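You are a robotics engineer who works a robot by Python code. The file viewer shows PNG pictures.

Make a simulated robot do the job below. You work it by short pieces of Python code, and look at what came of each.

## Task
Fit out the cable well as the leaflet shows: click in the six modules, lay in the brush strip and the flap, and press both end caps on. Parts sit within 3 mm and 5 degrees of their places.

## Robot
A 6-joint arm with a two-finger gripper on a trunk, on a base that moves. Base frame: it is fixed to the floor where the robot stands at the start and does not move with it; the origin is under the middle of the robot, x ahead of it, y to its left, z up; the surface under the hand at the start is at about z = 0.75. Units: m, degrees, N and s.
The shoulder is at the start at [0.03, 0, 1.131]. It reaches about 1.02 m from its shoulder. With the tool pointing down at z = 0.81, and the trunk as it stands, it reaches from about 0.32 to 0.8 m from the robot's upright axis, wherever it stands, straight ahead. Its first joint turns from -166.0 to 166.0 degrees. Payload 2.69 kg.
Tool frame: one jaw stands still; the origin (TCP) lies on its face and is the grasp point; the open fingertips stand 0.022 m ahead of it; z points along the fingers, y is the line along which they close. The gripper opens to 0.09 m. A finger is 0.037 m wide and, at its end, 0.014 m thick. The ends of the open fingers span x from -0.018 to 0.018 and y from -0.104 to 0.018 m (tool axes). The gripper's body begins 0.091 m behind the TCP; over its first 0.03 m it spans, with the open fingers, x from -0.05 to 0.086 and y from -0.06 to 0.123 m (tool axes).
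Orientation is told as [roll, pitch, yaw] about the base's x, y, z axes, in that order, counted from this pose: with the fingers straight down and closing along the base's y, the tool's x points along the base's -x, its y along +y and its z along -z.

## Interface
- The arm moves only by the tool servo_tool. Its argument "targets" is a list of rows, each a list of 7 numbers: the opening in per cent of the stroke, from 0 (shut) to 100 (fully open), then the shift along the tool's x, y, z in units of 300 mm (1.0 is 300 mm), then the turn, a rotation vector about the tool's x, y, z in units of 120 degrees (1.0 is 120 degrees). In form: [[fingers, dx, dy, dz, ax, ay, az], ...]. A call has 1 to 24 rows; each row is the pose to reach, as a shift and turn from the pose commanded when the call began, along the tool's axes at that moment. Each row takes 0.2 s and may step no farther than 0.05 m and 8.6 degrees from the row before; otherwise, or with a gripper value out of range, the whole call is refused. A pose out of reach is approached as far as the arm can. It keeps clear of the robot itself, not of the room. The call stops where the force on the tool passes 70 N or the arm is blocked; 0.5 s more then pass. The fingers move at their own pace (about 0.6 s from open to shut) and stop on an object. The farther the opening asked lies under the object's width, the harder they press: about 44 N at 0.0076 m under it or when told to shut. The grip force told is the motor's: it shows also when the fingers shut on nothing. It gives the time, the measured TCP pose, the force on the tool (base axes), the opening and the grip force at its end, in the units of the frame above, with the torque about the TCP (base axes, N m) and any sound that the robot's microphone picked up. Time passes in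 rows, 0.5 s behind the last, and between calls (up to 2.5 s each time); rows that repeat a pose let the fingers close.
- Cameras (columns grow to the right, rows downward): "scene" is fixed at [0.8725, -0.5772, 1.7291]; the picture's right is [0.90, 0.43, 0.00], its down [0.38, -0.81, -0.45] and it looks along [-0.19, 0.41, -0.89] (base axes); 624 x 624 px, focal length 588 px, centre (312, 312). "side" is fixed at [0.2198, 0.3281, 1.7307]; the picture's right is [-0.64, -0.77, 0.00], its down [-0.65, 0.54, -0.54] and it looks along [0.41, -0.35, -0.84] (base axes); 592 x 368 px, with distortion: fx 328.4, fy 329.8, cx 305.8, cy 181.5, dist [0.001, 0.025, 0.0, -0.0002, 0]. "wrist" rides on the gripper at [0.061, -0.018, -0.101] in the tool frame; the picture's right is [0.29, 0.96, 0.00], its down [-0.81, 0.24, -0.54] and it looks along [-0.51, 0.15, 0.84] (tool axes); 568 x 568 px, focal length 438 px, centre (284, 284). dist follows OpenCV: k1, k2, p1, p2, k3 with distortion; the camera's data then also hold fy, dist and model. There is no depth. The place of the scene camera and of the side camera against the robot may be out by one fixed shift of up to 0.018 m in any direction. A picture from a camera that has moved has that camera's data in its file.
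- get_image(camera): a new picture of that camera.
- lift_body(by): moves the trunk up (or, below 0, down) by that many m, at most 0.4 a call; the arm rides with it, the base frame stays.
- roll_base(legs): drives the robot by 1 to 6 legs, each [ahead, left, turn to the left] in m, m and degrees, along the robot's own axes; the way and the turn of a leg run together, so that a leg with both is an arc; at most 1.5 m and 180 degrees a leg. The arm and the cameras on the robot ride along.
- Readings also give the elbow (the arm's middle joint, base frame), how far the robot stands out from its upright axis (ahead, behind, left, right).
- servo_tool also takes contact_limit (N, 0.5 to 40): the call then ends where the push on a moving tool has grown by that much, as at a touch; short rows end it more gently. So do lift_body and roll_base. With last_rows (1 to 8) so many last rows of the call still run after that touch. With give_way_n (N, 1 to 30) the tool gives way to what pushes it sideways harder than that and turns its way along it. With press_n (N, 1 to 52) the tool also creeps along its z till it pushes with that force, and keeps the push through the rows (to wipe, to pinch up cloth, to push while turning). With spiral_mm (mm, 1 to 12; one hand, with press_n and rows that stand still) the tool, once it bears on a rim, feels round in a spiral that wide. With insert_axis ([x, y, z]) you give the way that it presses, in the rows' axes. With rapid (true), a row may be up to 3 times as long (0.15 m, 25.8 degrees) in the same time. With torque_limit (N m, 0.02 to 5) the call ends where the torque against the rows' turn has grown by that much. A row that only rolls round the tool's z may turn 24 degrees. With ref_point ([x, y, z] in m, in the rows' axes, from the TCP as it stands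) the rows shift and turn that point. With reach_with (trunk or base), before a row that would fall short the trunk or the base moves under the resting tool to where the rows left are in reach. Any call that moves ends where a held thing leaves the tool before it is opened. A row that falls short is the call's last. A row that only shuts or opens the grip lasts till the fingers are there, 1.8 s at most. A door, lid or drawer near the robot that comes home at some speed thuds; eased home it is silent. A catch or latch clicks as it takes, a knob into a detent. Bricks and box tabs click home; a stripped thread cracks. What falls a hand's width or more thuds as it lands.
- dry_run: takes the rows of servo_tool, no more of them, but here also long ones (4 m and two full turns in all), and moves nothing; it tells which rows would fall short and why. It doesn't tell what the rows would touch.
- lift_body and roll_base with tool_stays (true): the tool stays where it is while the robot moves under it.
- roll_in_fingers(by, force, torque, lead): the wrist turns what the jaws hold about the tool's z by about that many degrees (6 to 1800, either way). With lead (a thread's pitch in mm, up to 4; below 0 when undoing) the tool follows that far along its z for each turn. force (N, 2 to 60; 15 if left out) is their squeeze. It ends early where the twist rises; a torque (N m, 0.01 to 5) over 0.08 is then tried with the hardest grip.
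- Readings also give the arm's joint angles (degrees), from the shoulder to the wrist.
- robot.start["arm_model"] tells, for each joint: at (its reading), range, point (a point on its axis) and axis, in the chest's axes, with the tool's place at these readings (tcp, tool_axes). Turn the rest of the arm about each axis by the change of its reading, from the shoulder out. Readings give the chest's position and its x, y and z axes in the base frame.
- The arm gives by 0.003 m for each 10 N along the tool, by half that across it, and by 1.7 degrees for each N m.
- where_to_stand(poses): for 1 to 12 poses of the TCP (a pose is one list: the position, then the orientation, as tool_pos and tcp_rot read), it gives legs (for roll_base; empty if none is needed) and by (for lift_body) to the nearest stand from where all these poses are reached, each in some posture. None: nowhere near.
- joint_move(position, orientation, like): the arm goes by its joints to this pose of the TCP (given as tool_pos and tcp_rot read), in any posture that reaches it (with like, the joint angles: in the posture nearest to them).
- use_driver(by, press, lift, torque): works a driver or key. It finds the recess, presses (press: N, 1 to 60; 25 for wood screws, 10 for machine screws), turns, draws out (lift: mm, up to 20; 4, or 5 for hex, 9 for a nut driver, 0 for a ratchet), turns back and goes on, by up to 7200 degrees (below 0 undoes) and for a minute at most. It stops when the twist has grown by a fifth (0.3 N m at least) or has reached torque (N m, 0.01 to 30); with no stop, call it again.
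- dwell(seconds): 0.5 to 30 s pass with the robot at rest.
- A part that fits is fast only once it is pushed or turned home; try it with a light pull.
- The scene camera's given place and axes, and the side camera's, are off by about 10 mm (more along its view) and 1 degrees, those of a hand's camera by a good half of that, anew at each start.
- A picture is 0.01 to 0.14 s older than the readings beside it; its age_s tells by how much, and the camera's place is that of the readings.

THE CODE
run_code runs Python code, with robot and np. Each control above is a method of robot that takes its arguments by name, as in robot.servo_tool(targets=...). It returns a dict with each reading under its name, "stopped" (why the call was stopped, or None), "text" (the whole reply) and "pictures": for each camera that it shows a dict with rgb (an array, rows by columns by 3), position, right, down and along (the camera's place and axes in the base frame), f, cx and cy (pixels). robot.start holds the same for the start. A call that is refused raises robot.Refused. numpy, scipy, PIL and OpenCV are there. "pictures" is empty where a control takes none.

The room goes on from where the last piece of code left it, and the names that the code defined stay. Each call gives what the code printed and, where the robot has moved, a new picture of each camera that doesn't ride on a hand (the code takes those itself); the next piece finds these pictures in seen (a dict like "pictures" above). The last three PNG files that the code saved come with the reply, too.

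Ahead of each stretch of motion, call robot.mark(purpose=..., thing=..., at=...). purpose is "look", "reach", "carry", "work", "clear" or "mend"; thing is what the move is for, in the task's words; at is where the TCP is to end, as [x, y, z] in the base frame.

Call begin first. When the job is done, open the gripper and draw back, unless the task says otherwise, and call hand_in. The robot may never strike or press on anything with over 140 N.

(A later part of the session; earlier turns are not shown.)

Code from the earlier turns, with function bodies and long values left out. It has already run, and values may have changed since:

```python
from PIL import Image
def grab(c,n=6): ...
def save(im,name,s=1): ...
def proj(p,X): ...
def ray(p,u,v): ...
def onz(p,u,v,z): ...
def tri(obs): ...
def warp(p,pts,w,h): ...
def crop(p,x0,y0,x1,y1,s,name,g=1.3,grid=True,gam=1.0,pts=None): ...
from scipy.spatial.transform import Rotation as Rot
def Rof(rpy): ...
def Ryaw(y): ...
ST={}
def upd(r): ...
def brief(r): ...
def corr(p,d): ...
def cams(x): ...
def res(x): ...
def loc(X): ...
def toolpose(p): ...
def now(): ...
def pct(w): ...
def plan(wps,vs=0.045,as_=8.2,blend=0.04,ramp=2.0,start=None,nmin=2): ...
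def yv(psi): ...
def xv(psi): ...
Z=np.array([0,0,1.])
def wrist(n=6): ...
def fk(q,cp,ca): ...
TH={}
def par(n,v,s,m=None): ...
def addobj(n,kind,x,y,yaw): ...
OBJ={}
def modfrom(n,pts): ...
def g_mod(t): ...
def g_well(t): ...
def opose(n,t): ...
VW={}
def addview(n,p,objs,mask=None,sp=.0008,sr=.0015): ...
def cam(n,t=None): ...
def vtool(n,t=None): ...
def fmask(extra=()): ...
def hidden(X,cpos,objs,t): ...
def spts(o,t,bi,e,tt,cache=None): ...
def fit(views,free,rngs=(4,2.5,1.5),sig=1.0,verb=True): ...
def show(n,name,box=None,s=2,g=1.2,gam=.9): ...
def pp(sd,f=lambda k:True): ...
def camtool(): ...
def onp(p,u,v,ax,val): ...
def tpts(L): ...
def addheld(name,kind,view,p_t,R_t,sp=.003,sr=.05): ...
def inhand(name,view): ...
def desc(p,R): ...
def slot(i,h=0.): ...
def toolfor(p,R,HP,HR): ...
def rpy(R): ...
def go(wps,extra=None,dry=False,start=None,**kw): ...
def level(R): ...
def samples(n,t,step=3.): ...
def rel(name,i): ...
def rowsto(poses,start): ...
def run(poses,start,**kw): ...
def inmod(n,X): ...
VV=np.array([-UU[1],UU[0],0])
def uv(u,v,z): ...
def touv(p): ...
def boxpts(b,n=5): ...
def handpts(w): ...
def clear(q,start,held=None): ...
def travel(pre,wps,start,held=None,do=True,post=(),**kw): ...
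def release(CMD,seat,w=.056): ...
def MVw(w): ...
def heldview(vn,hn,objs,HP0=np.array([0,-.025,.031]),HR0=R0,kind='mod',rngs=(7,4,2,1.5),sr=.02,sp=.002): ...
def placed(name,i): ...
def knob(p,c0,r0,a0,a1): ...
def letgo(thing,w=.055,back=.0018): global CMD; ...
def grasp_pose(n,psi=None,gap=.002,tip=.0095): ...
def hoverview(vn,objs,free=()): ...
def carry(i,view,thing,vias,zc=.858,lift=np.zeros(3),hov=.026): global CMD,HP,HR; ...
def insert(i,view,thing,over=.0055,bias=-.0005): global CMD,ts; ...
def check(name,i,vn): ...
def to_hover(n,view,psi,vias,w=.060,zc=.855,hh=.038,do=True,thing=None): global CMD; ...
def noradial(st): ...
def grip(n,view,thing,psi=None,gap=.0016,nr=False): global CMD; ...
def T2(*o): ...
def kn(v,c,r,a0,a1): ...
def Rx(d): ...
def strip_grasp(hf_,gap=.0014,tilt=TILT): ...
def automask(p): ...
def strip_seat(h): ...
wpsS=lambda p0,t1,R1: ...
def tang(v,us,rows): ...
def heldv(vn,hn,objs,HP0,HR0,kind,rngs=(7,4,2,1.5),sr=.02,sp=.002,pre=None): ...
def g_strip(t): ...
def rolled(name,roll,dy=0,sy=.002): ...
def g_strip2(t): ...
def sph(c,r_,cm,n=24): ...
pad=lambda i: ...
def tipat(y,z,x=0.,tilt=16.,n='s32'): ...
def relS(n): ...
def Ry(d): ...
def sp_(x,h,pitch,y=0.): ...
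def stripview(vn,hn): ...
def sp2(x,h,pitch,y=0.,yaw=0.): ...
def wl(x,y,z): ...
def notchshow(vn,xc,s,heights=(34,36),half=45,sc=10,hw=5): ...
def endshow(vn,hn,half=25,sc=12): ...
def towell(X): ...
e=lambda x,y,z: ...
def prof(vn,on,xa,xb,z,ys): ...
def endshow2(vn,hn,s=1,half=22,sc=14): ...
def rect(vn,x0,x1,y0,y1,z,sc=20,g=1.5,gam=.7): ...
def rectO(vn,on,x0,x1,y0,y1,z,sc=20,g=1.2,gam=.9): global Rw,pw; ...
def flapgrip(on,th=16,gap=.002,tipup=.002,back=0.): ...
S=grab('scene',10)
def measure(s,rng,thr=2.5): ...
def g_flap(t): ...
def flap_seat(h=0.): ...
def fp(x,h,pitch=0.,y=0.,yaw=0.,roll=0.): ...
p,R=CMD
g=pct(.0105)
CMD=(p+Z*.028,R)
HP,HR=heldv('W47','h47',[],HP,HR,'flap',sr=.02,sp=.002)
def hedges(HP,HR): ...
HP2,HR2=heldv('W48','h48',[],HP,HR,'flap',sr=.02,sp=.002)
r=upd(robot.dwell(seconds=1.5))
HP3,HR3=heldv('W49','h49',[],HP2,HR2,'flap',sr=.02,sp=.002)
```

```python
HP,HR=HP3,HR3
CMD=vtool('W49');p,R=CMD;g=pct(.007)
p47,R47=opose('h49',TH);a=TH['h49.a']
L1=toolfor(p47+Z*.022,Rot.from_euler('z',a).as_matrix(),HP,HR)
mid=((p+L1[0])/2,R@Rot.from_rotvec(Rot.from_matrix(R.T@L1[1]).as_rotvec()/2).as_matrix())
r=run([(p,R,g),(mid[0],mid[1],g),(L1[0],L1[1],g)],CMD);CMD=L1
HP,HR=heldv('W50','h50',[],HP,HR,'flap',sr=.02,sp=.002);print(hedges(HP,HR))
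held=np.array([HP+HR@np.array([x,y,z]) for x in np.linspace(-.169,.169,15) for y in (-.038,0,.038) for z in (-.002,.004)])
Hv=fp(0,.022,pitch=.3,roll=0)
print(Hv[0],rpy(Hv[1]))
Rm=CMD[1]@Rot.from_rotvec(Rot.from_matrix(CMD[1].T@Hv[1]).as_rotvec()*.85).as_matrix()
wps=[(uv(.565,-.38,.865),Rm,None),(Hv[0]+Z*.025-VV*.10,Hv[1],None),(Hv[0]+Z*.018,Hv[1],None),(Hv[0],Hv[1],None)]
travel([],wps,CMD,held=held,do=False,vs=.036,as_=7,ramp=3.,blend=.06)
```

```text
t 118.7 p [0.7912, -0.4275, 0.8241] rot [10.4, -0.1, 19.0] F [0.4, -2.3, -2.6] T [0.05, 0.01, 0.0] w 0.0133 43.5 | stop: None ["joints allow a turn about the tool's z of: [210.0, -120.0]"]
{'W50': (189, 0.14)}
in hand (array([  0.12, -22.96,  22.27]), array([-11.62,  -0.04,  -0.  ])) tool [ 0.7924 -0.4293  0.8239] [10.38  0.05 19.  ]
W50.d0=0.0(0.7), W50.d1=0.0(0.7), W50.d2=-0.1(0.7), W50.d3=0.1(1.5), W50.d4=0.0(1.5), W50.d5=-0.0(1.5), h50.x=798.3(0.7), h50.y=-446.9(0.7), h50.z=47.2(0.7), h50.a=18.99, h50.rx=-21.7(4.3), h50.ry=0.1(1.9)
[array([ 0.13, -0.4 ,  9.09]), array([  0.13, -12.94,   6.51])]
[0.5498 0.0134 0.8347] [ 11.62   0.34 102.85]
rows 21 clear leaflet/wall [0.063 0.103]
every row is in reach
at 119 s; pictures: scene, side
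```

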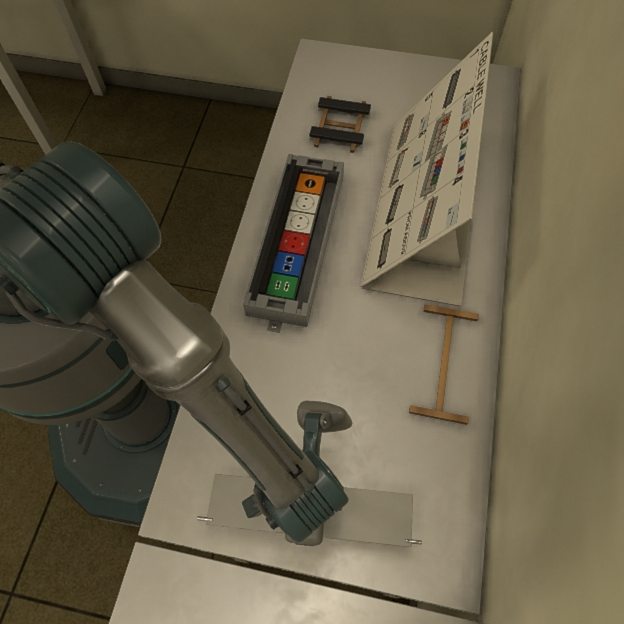

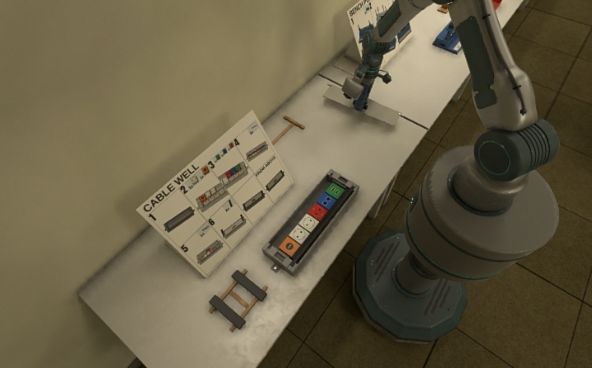

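```python
Hv=fp(0,.018,pitch=.3)
wps=[(uv(.565,-.38,.865),Rm,None),(Hv[0]+Z*.027-VV*.10,Hv[1],None),(Hv[0]+Z*.018,Hv[1],None),(Hv[0],Hv[1],None)]
r=travel([],wps,CMD,held=held,vs=.036,as_=7,ramp=3.,blend=.06);CMD=Hv
def relF(n):
    ps,Rs=flap_seat();p,R=opose(n,TH)
    f=lambda v:np.round(Rs.T@(p+R@np.array(v)-ps)*1000-np.array(v)*1000,2).tolist()
    print('offsets: -pin',f([-.168,TH['py'],0]),'centre',f([0,0,0]),'+pin',f([.168,TH['py'],0]),'rot',np.round(np.degrees(Rot.from_matrix(Rs.T@R).as_rotvec()),2))
def flapview(vn,hn,objs=('well','sS')):
    global HP,HR
    p=wrist(8);addview(vn,p,list(objs)+[hn],automask(p),sp=.001);addheld(hn,'flap',vn,HP,HR,sr=.01,sp=.001)
    VW[vn]['objs']=[hn];fit([vn],lambda k:k.startswith(hn+'.'),rngs=(4,2,1.5));hp,hr=inhand(hn,vn);print('in hand',desc(hp,hr))
    VW[vn]['objs']=list(objs);VW[vn]['occ']=[hn]
    for rg in ((8,4),(3,2,1.5)):
        sd=fit([vn],lambda k:k.startswith(vn+'.'),rngs=rg);addheld(hn,'flap',vn,hp,hr,sr=.01,sp=.001)
    pp(sd);HP,HR=hp,hr;relF(hn);VW[vn]['objs'].append(hn);VW[vn]['occ']=[]
    tp,tR=vtool(vn);ps,Rs=flap_seat();print('F,T seat frame',Rs.T@np.array(ST['r']['wrist_force']),Rs.T@np.array(ST['r']['torque']),rpy(tR))
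    q=proj(cam(vn),wl(40,160,44))[0];x0=int(max(q[0]-60,0));y0=int(min(q[1]-49,568-98))
    a=show(vn,None,(x0,y0,x0+120,y0+98),8,g=1.2,gam=.8)
    S=grab('scene',10);m=np.ones((624,624),np.uint8);m[232:345,225:335]=0;addview('S'+vn[1:],S,['well',hn],m);b=crop(S,270,275,319,324,16,None,g=1.5,gam=.8)
    Image.fromarray(np.hstack([a,b])).save('b.png');show(vn,'a.png')
flapview('W51','h51')
```

```text
rows 21 clear leaflet/wall [0.063 0.103]
t 124.1 p [0.5505, 0.0121, 0.8273] rot [11.4, 0.5, 102.5] F [0.7, 0.8, -3.1] T [-0.04, 0.01, 0.01] w 0.0133 44.0 | stop: None ["joints allow a turn about the tool's z of: [230.0, -100.0]"]
{'W51': (195, 0.13)}
in hand (array([  0.09, -22.95,  22.39]), array([-11.43,  -0.06,   0.04]))
{'W51': (281, 0.19)}
{'W51': (271, 0.18)}
W51.d0=0.4(0.1), W51.d1=0.3(0.4), W51.d2=-0.9(0.1), W51.d3=0.7(0.9), W51.d4=0.6(1.2), W51.d5=-2.4(0.5)
offsets: -pin [-1.22, -1.43, 14.85] centre [-1.06, -2.37, 13.25] +pin [-1.24, -3.32, 11.69] rot [-0.04  0.54 -0.32]
F,T seat frame [ 0.6244 -0.8603 -3.1   ] [0.0186 0.0368 0.01  ] [ 11.38   0.6  102.48]
at 124 s; pictures: scene, side, b.png, a.png
```

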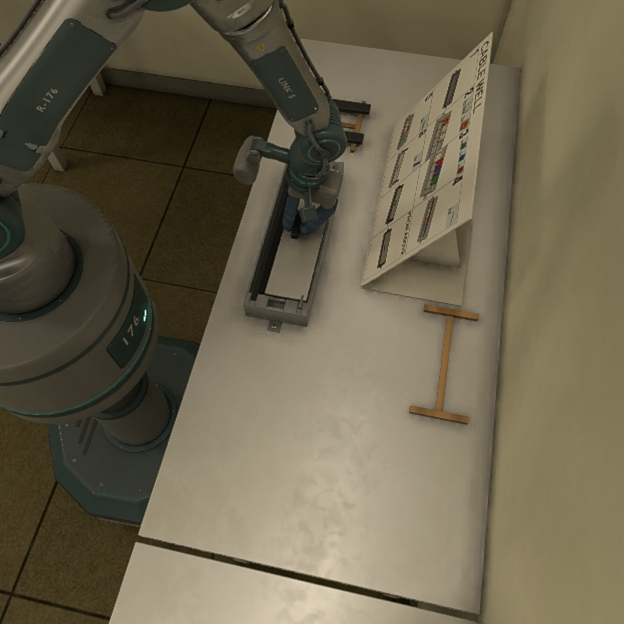

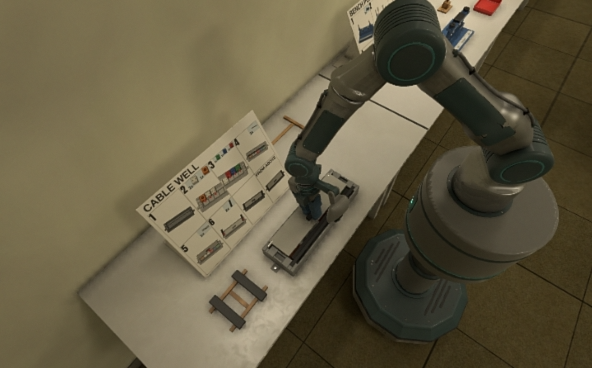

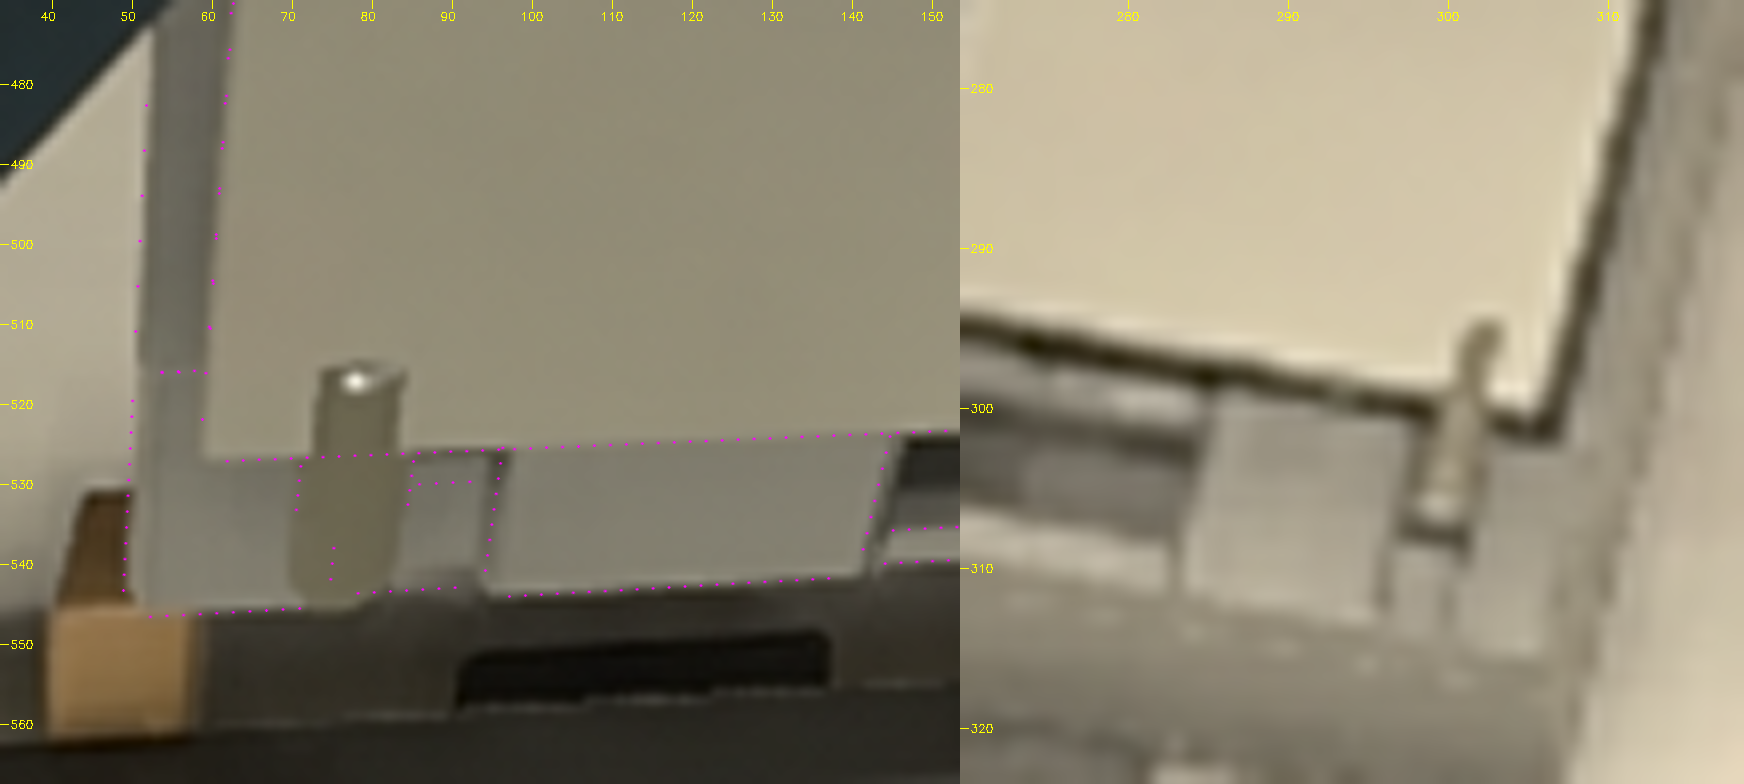

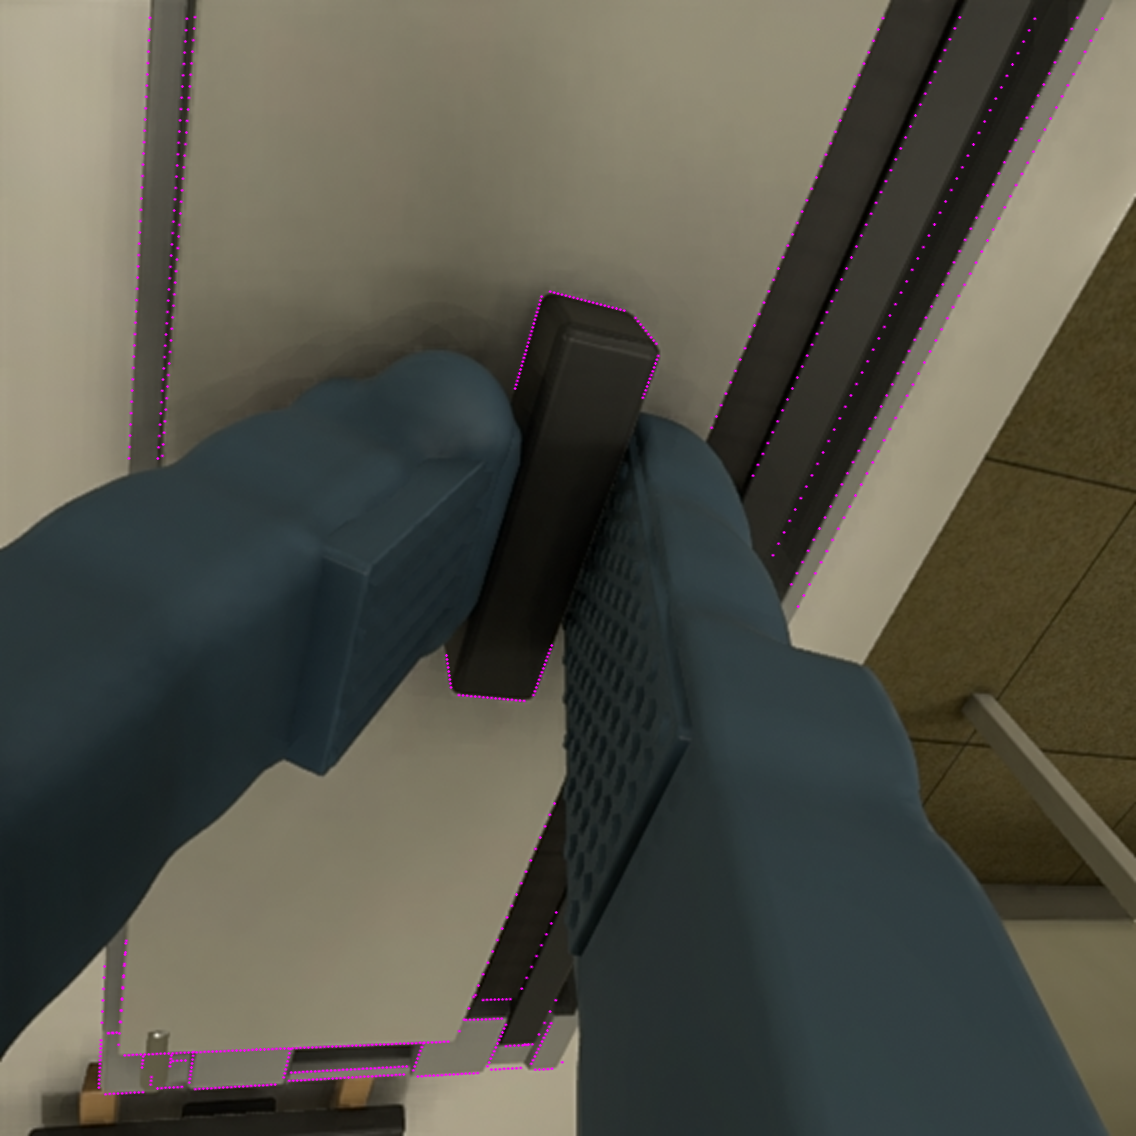

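```python
CMD=vtool('W51');g=ST['g']
Ps=[fp(-.0005,.0122,.5),fp(-.0003,.0104,.5),fp(-.0002,.0087,.5)]
r=run([(p,R,g) for p,R in Ps],CMD,contact_limit=3.5);CMD=Ps[-1]
flapview('W52','h52')
```

```text
t 125.0 p [0.5462, 0.0145, 0.8232] rot [11.6, 0.4, 103.0] F [0.6, 0.0, -3.0] T [0.01, 0.02, 0.01] w 0.0133 43.5 | stop: None ["joints allow a turn about the tool's z of: [230.0, -100.0]"]
{'W52': (197, 0.13)}
in hand (array([  0.08, -22.95,  22.45]), array([-11.41,  -0.12,  -0.01]))
{'W52': (302, 0.19)}
{'W52': (306, 0.16)}
W52.d0=0.8(0.1), W52.d1=0.4(0.3), W52.d2=-0.5(0.1), W52.d3=-0.2(0.8), W52.d4=0.5(1.2), W52.d5=-2.0(0.4)
offsets: -pin [0.65, 1.21, 10.78] centre [0.6, 1.47, 9.42] +pin [0.64, 1.73, 7.93] rot [0.13 0.49 0.09]
F,T seat frame [-0.1333 -0.585  -3.    ] [ 0.0173 -0.0142  0.01  ] [ 11.54   0.6  102.95]
at 125 s; pictures: scene, side, b.png, a.png
```

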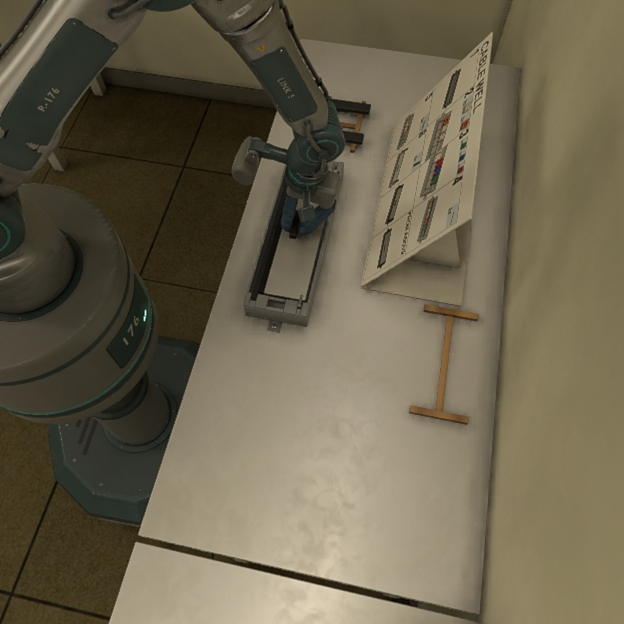

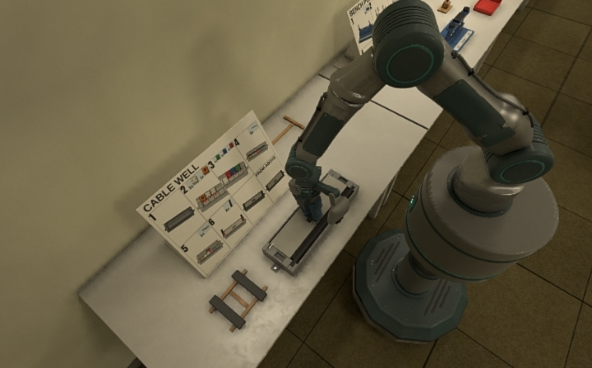

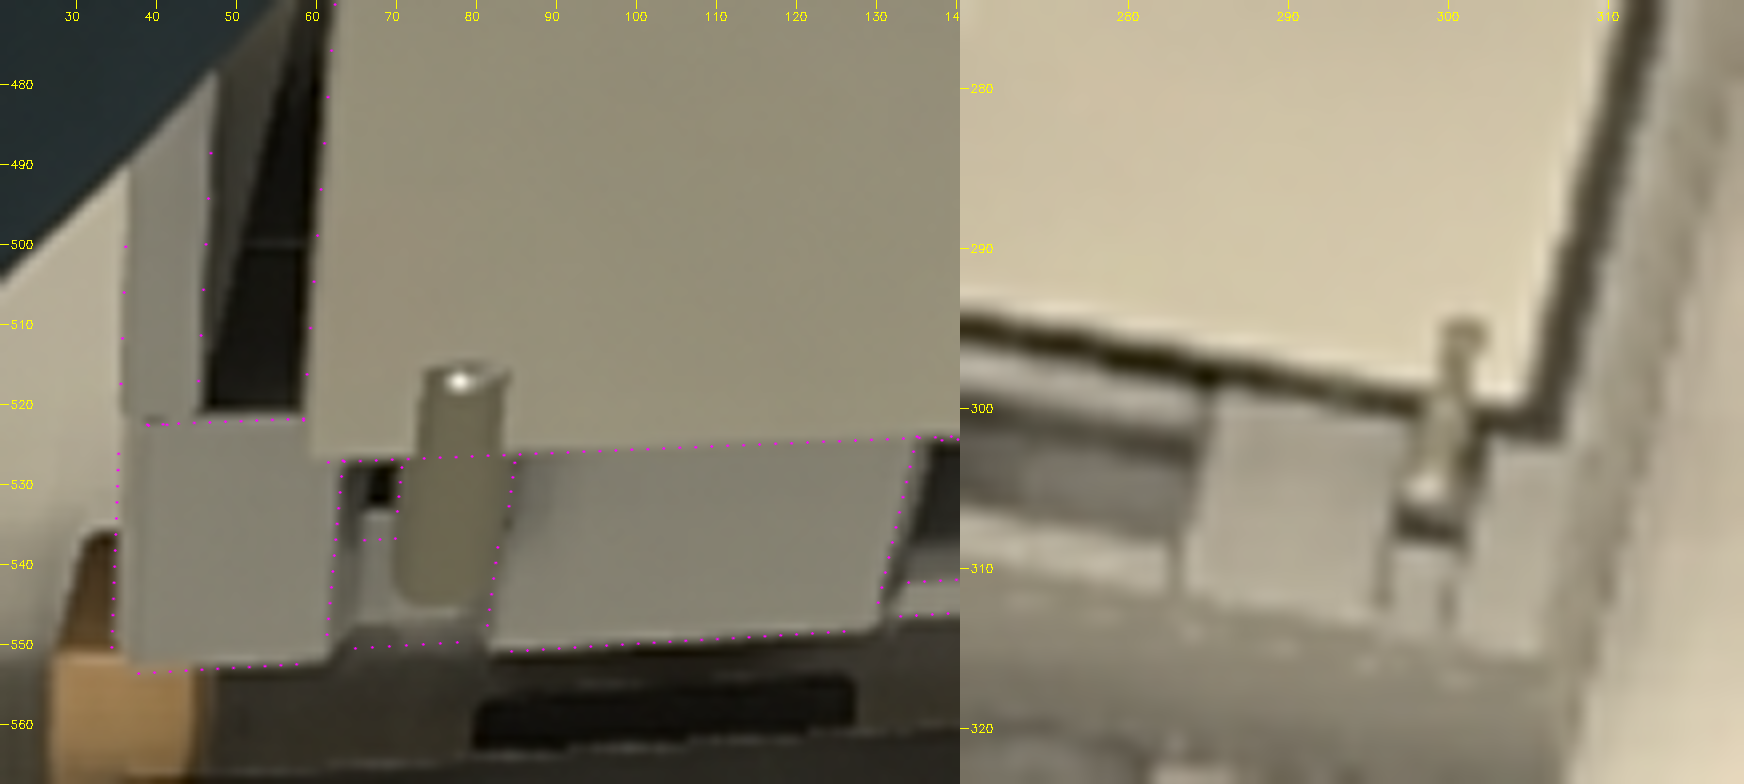

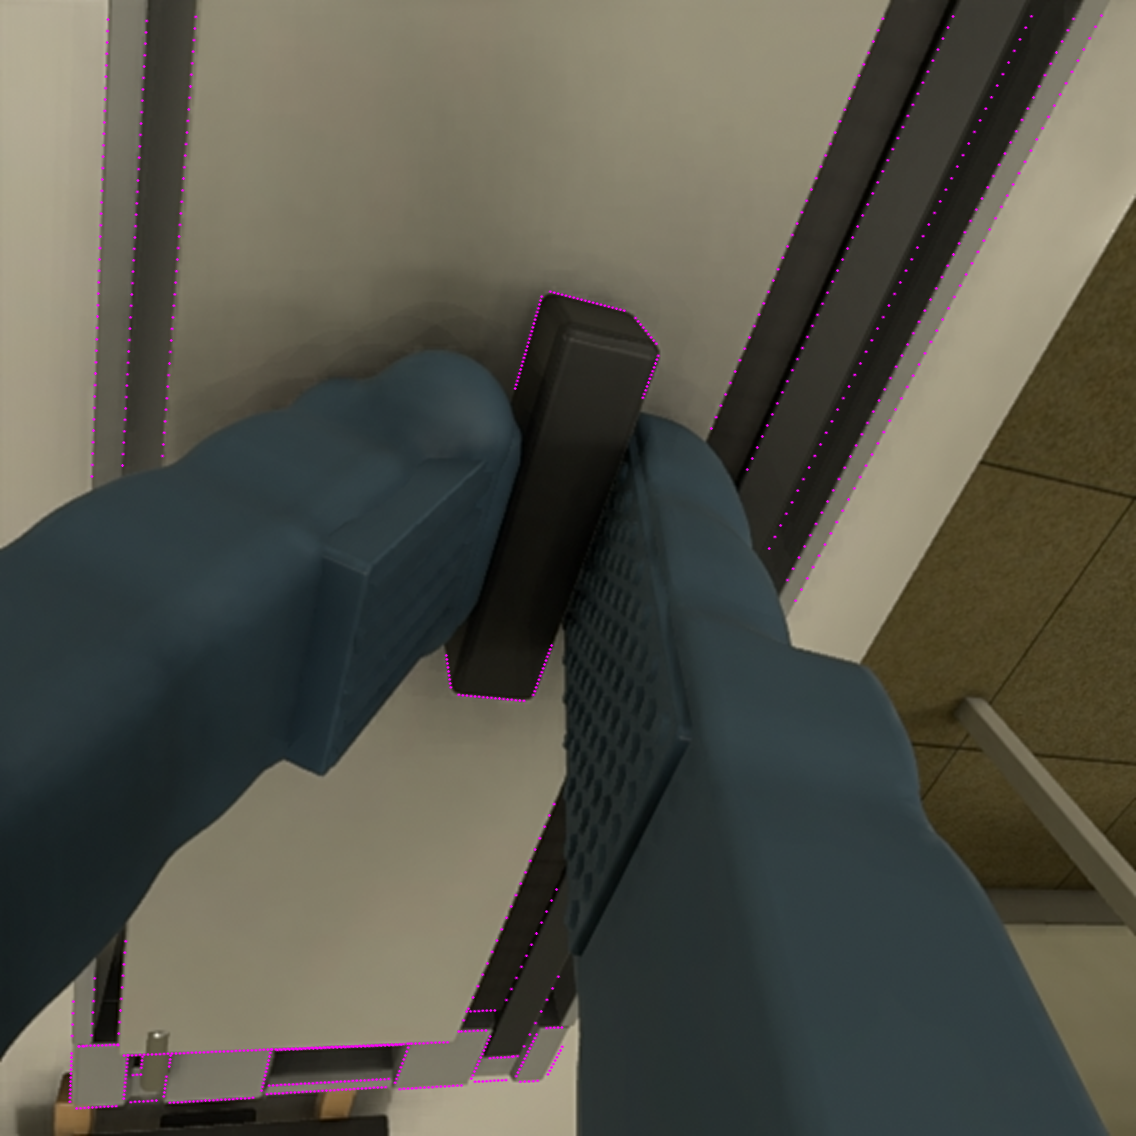

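```python
par('bh',.0422,.0002)
flapview('W52','h52',objs=('well',))
def endfit(sv,hn):
    n='t'+sv;p,R=opose(hn,TH);OBJ[n]='flap'
    for k in ('x','y','a'): par(f'{n}.{k}',TH[f'{hn}.{k}'],.002)
    for k in ('z','rx','ry'): par(f'{n}.{k}',TH[f'{hn}.{k}'],1e-5)
    VW[sv]['objs']=['well',n];fit([sv],lambda k:k.startswith(n+'.'),rngs=(2,1.5));relF(n)
endfit('S52','h52')
Image.fromarray(show('S52',None,(240,265,325,325),16,g=1.5,gam=.8)).save('c.png')
```

```text
{'W52': (197, 0.14)}
in hand (array([  0.07, -22.95,  22.46]), array([-11.4 ,  -0.12,  -0.01]))
{'W52': (297, 0.24)}
{'W52': (284, 0.21)}
W52.d0=0.7(0.1), W52.d1=0.6(0.4), W52.d2=-0.5(0.1), W52.d3=-0.0(0.8), W52.d4=0.1(1.2), W52.d5=-2.0(0.4)
offsets: -pin [0.89, 1.22, 10.79] centre [0.84, 1.47, 9.43] +pin [0.88, 1.73, 7.96] rot [0.11 0.48 0.09]
F,T seat frame [-0.1333 -0.585  -3.    ] [ 0.0173 -0.0142  0.01  ] [ 11.51   0.6  102.95]
{'S52': (174, 0.24)}
offsets: -pin [0.69, 1.2, 10.79] centre [0.64, 1.45, 9.43] +pin [0.68, 1.69, 7.96] rot [0.11 0.48 0.08]
at 125 s; pictures: b.png, a.png, c.png
```

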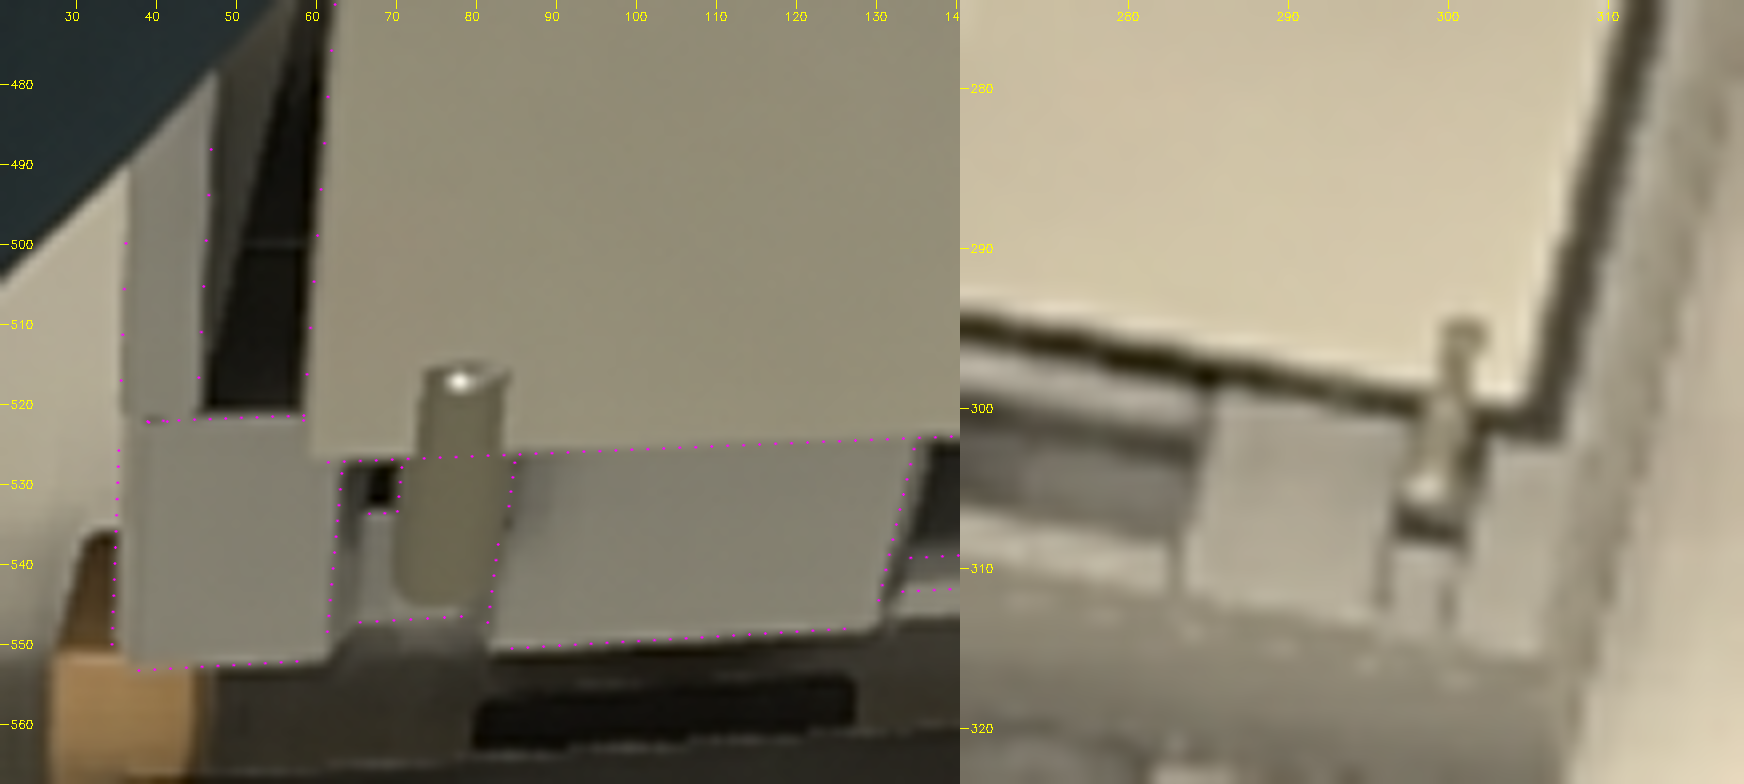

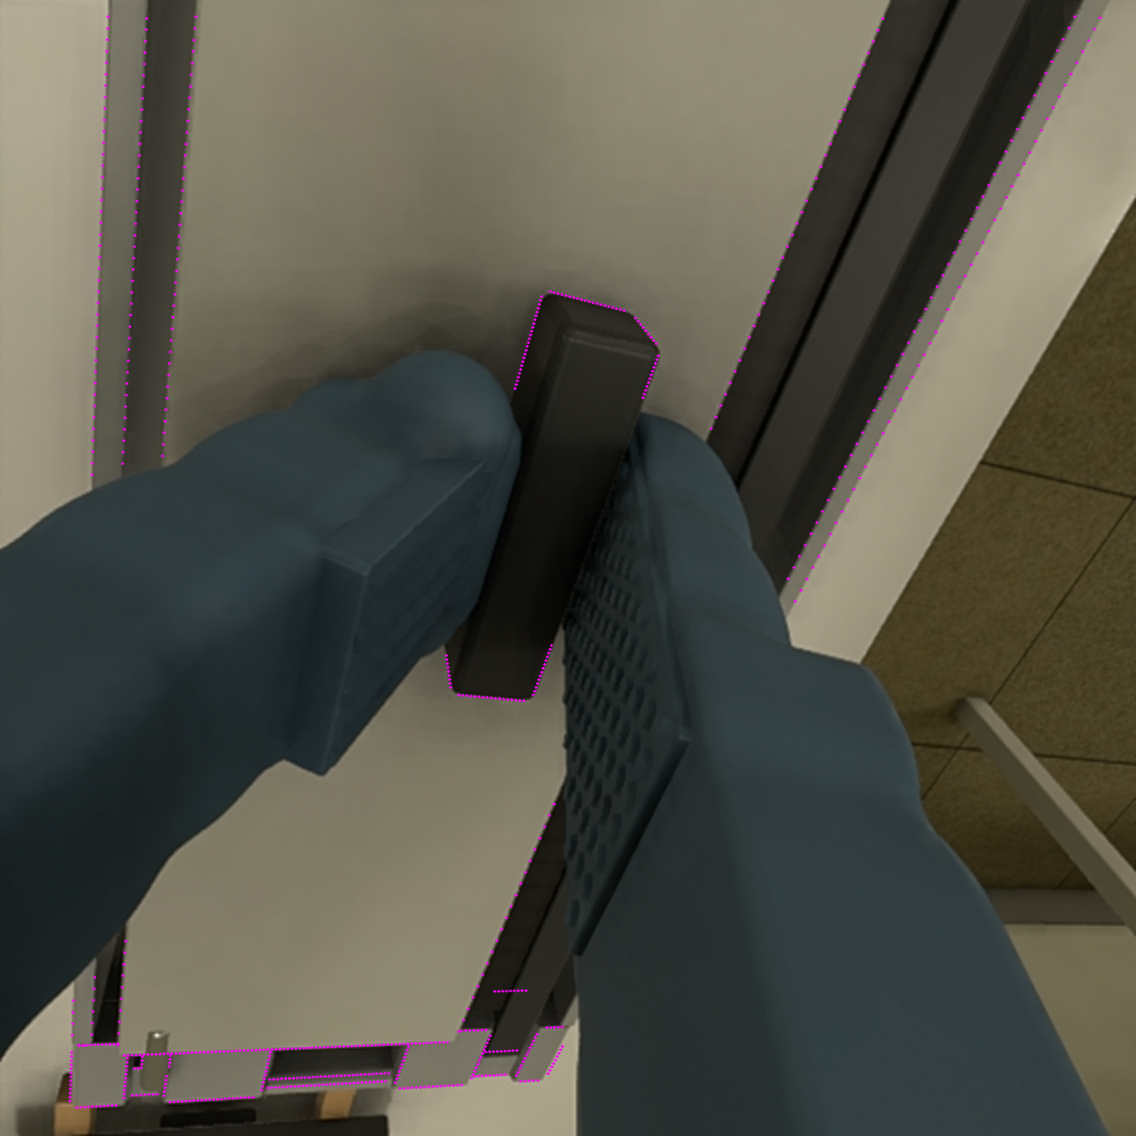

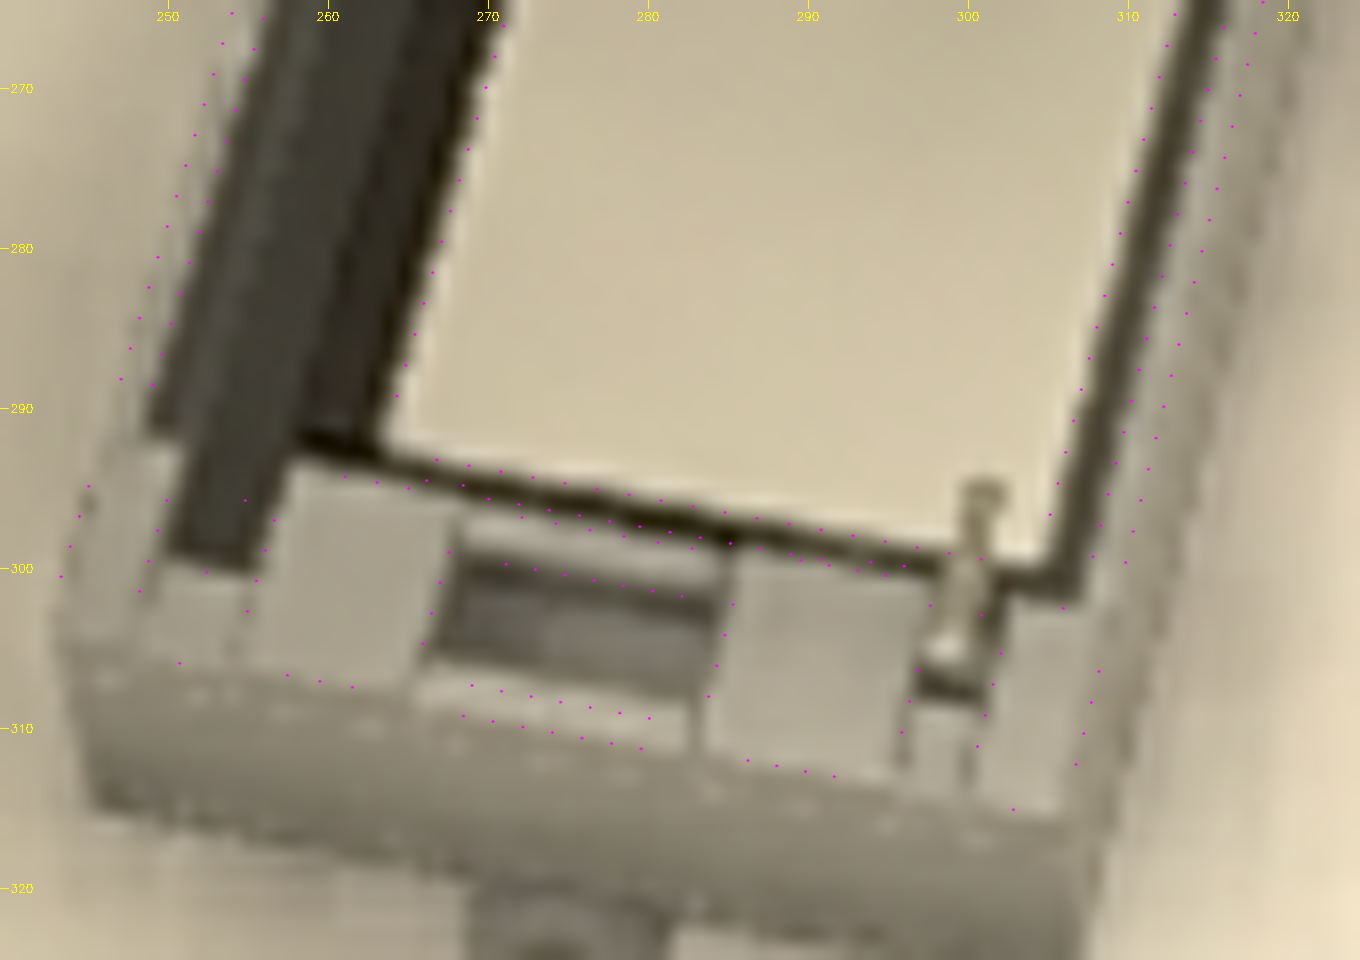

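```python
CMD=vtool('W52')
Ps=[fp(.0001,h,pt,y=.0001) for h,pt in ((.0092,.45),(.0078,.35),(.006,.2),(.004,.08),(.002,0),(.0005,0),(-.001,0))]
r=run([(p,R,g) for p,R in Ps],CMD,contact_limit=3.5)
flapview('W53','h53',objs=('well',))
```

```text
t 127.2 p [0.5483, 0.0132, 0.8145] rot [11.3, 0.0, 103.0] F [-0.1, 0.3, -2.4] T [-0.11, -0.01, 0.02] w 0.0133 44.5 | stop: stopped in row 7: the force on the tool changed by as much as was asked; the commanded pose now lies on the row's line, as far along as the tool got ["joints allow a turn about the tool's z of: [240.0, -100.0]", "stopped in row 7: the force on the tool changed by as much as was asked; the commanded pose now lies on the row's line, as far along as the tool got"]
{'W53': (197, 0.14)}
in hand (array([ -0.05, -22.81,  22.88]), array([-11.26,  -0.24,  -0.03]))
{'W53': (344, 0.24)}
{'W53': (327, 0.22)}
W53.d0=0.5(0.1), W53.d1=0.3(0.3), W53.d2=0.3(0.1), W53.d3=0.5(0.8), W53.d4=-0.1(1.1), W53.d5=-2.8(0.4)
offsets: -pin [0.1, 0.25, -0.47] centre [0.08, 0.37, -0.14] +pin [0.1, 0.49, 0.23] rot [-0.05 -0.12  0.04]
F,T seat frame [ 0.3147  0.0308 -2.4   ] [0.0147 0.1095 0.02  ] [ 11.21   0.12 102.93]
at 127 s; pictures: scene, side, b.png, a.png
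```

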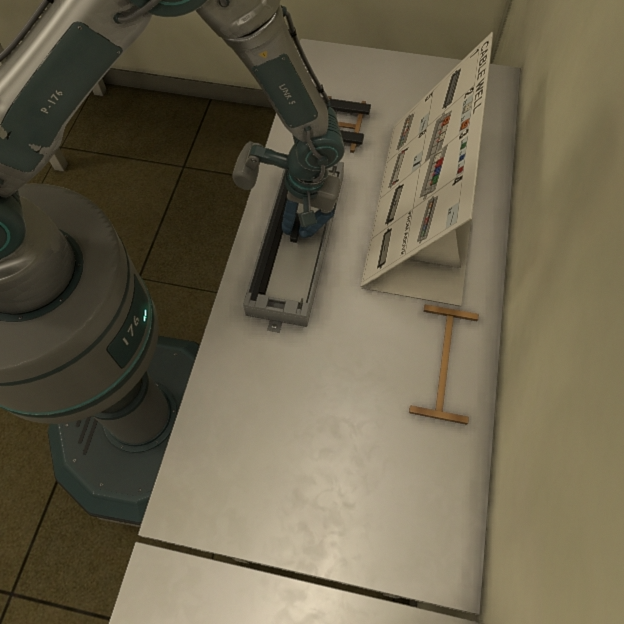

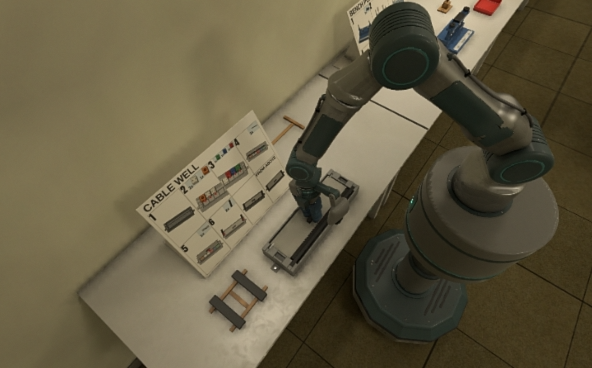

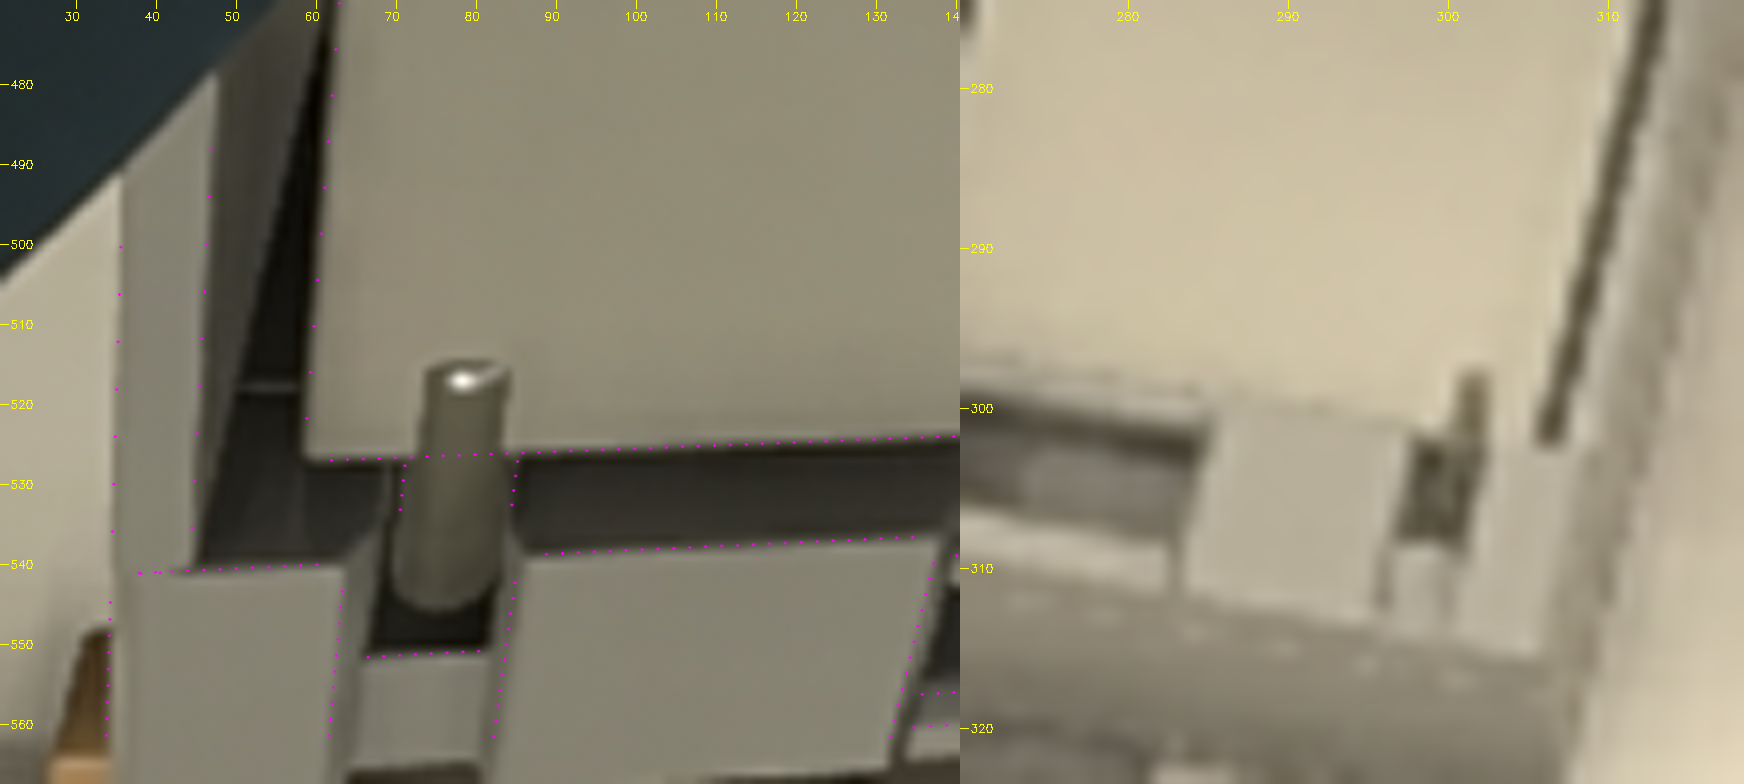

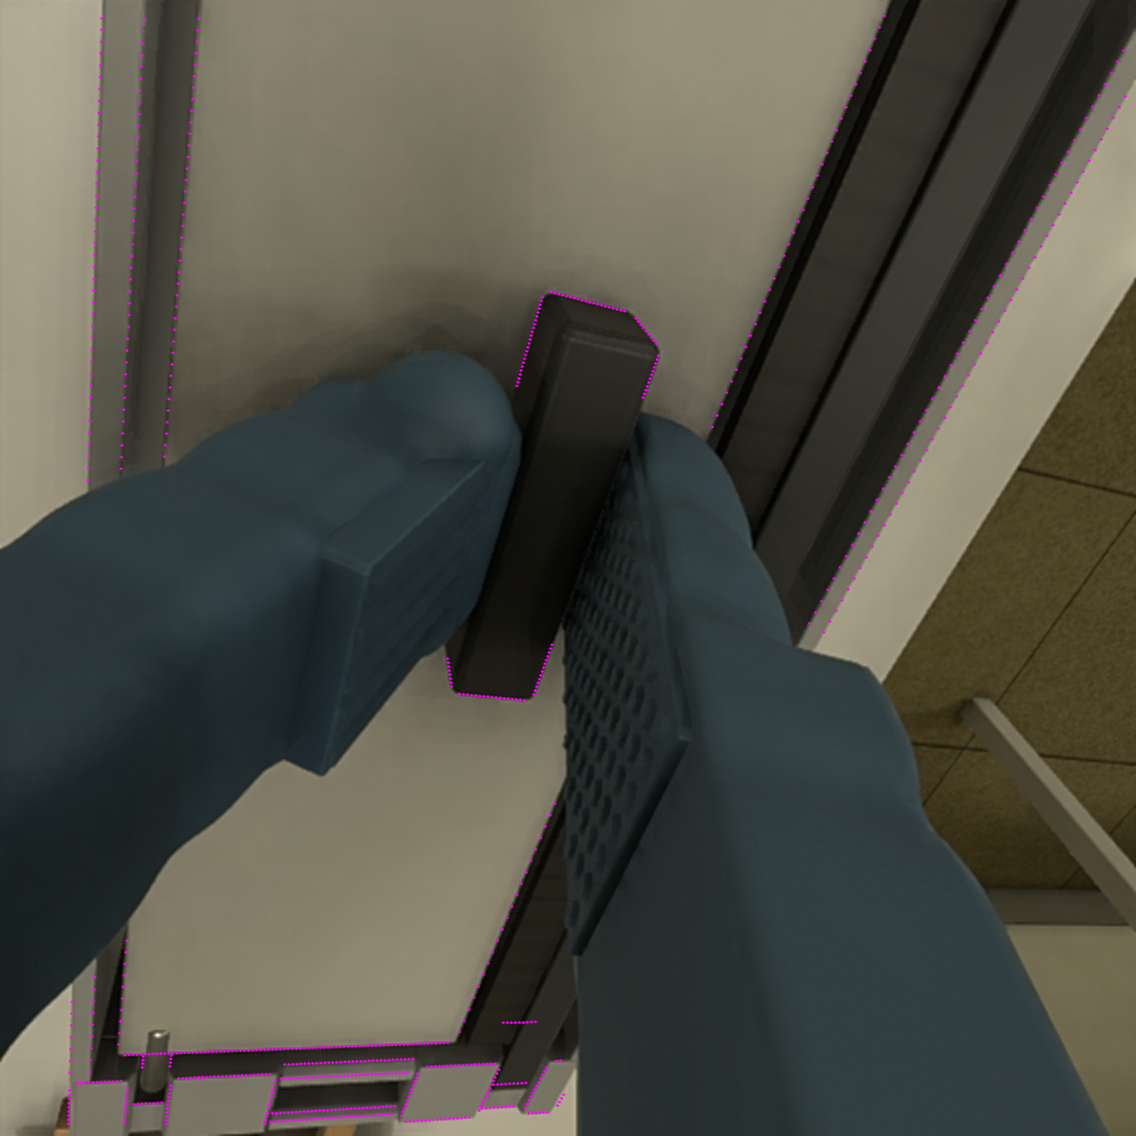

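```python
addview('S44',S,['well'],None)   # S: scene picture taken with the arm at the flap
vs=['W0','W4','W5','W8','W11','W14','S44','W52']
for v in vs: print(v,np.round(towell(cam(v)['position'])))
ims=[rect(v,-90,110,230,420,34,2.4,g=1.5) for v in vs]
Image.fromarray(np.vstack([np.hstack(ims[:4]),np.hstack(ims[4:])])).save('a.png')
Image.fromarray(np.hstack([crop(VW[v]['p'],0,340,568,568,1.7,None,g=1.5,gam=.7,grid=False) for v in ('W4','W11')])).save('b.png')
Image.fromarray(crop(S,295,85,385,165,12,None,g=1.5,gam=.7)).save('c.png')
```

```text
W0 [-107.  -44.  454.]
W4 [ -4.  66. 157.]
W5 [ -2.  63. 136.]
W8 [ -4.  14. 157.]
W11 [ 21.  64. 152.]
W14 [ -1. -35. 163.]
S44 [ 180. -639.  978.]
W52 [ 36. -56. 164.]
at 127 s; pictures: a.png, b.png, c.png
```

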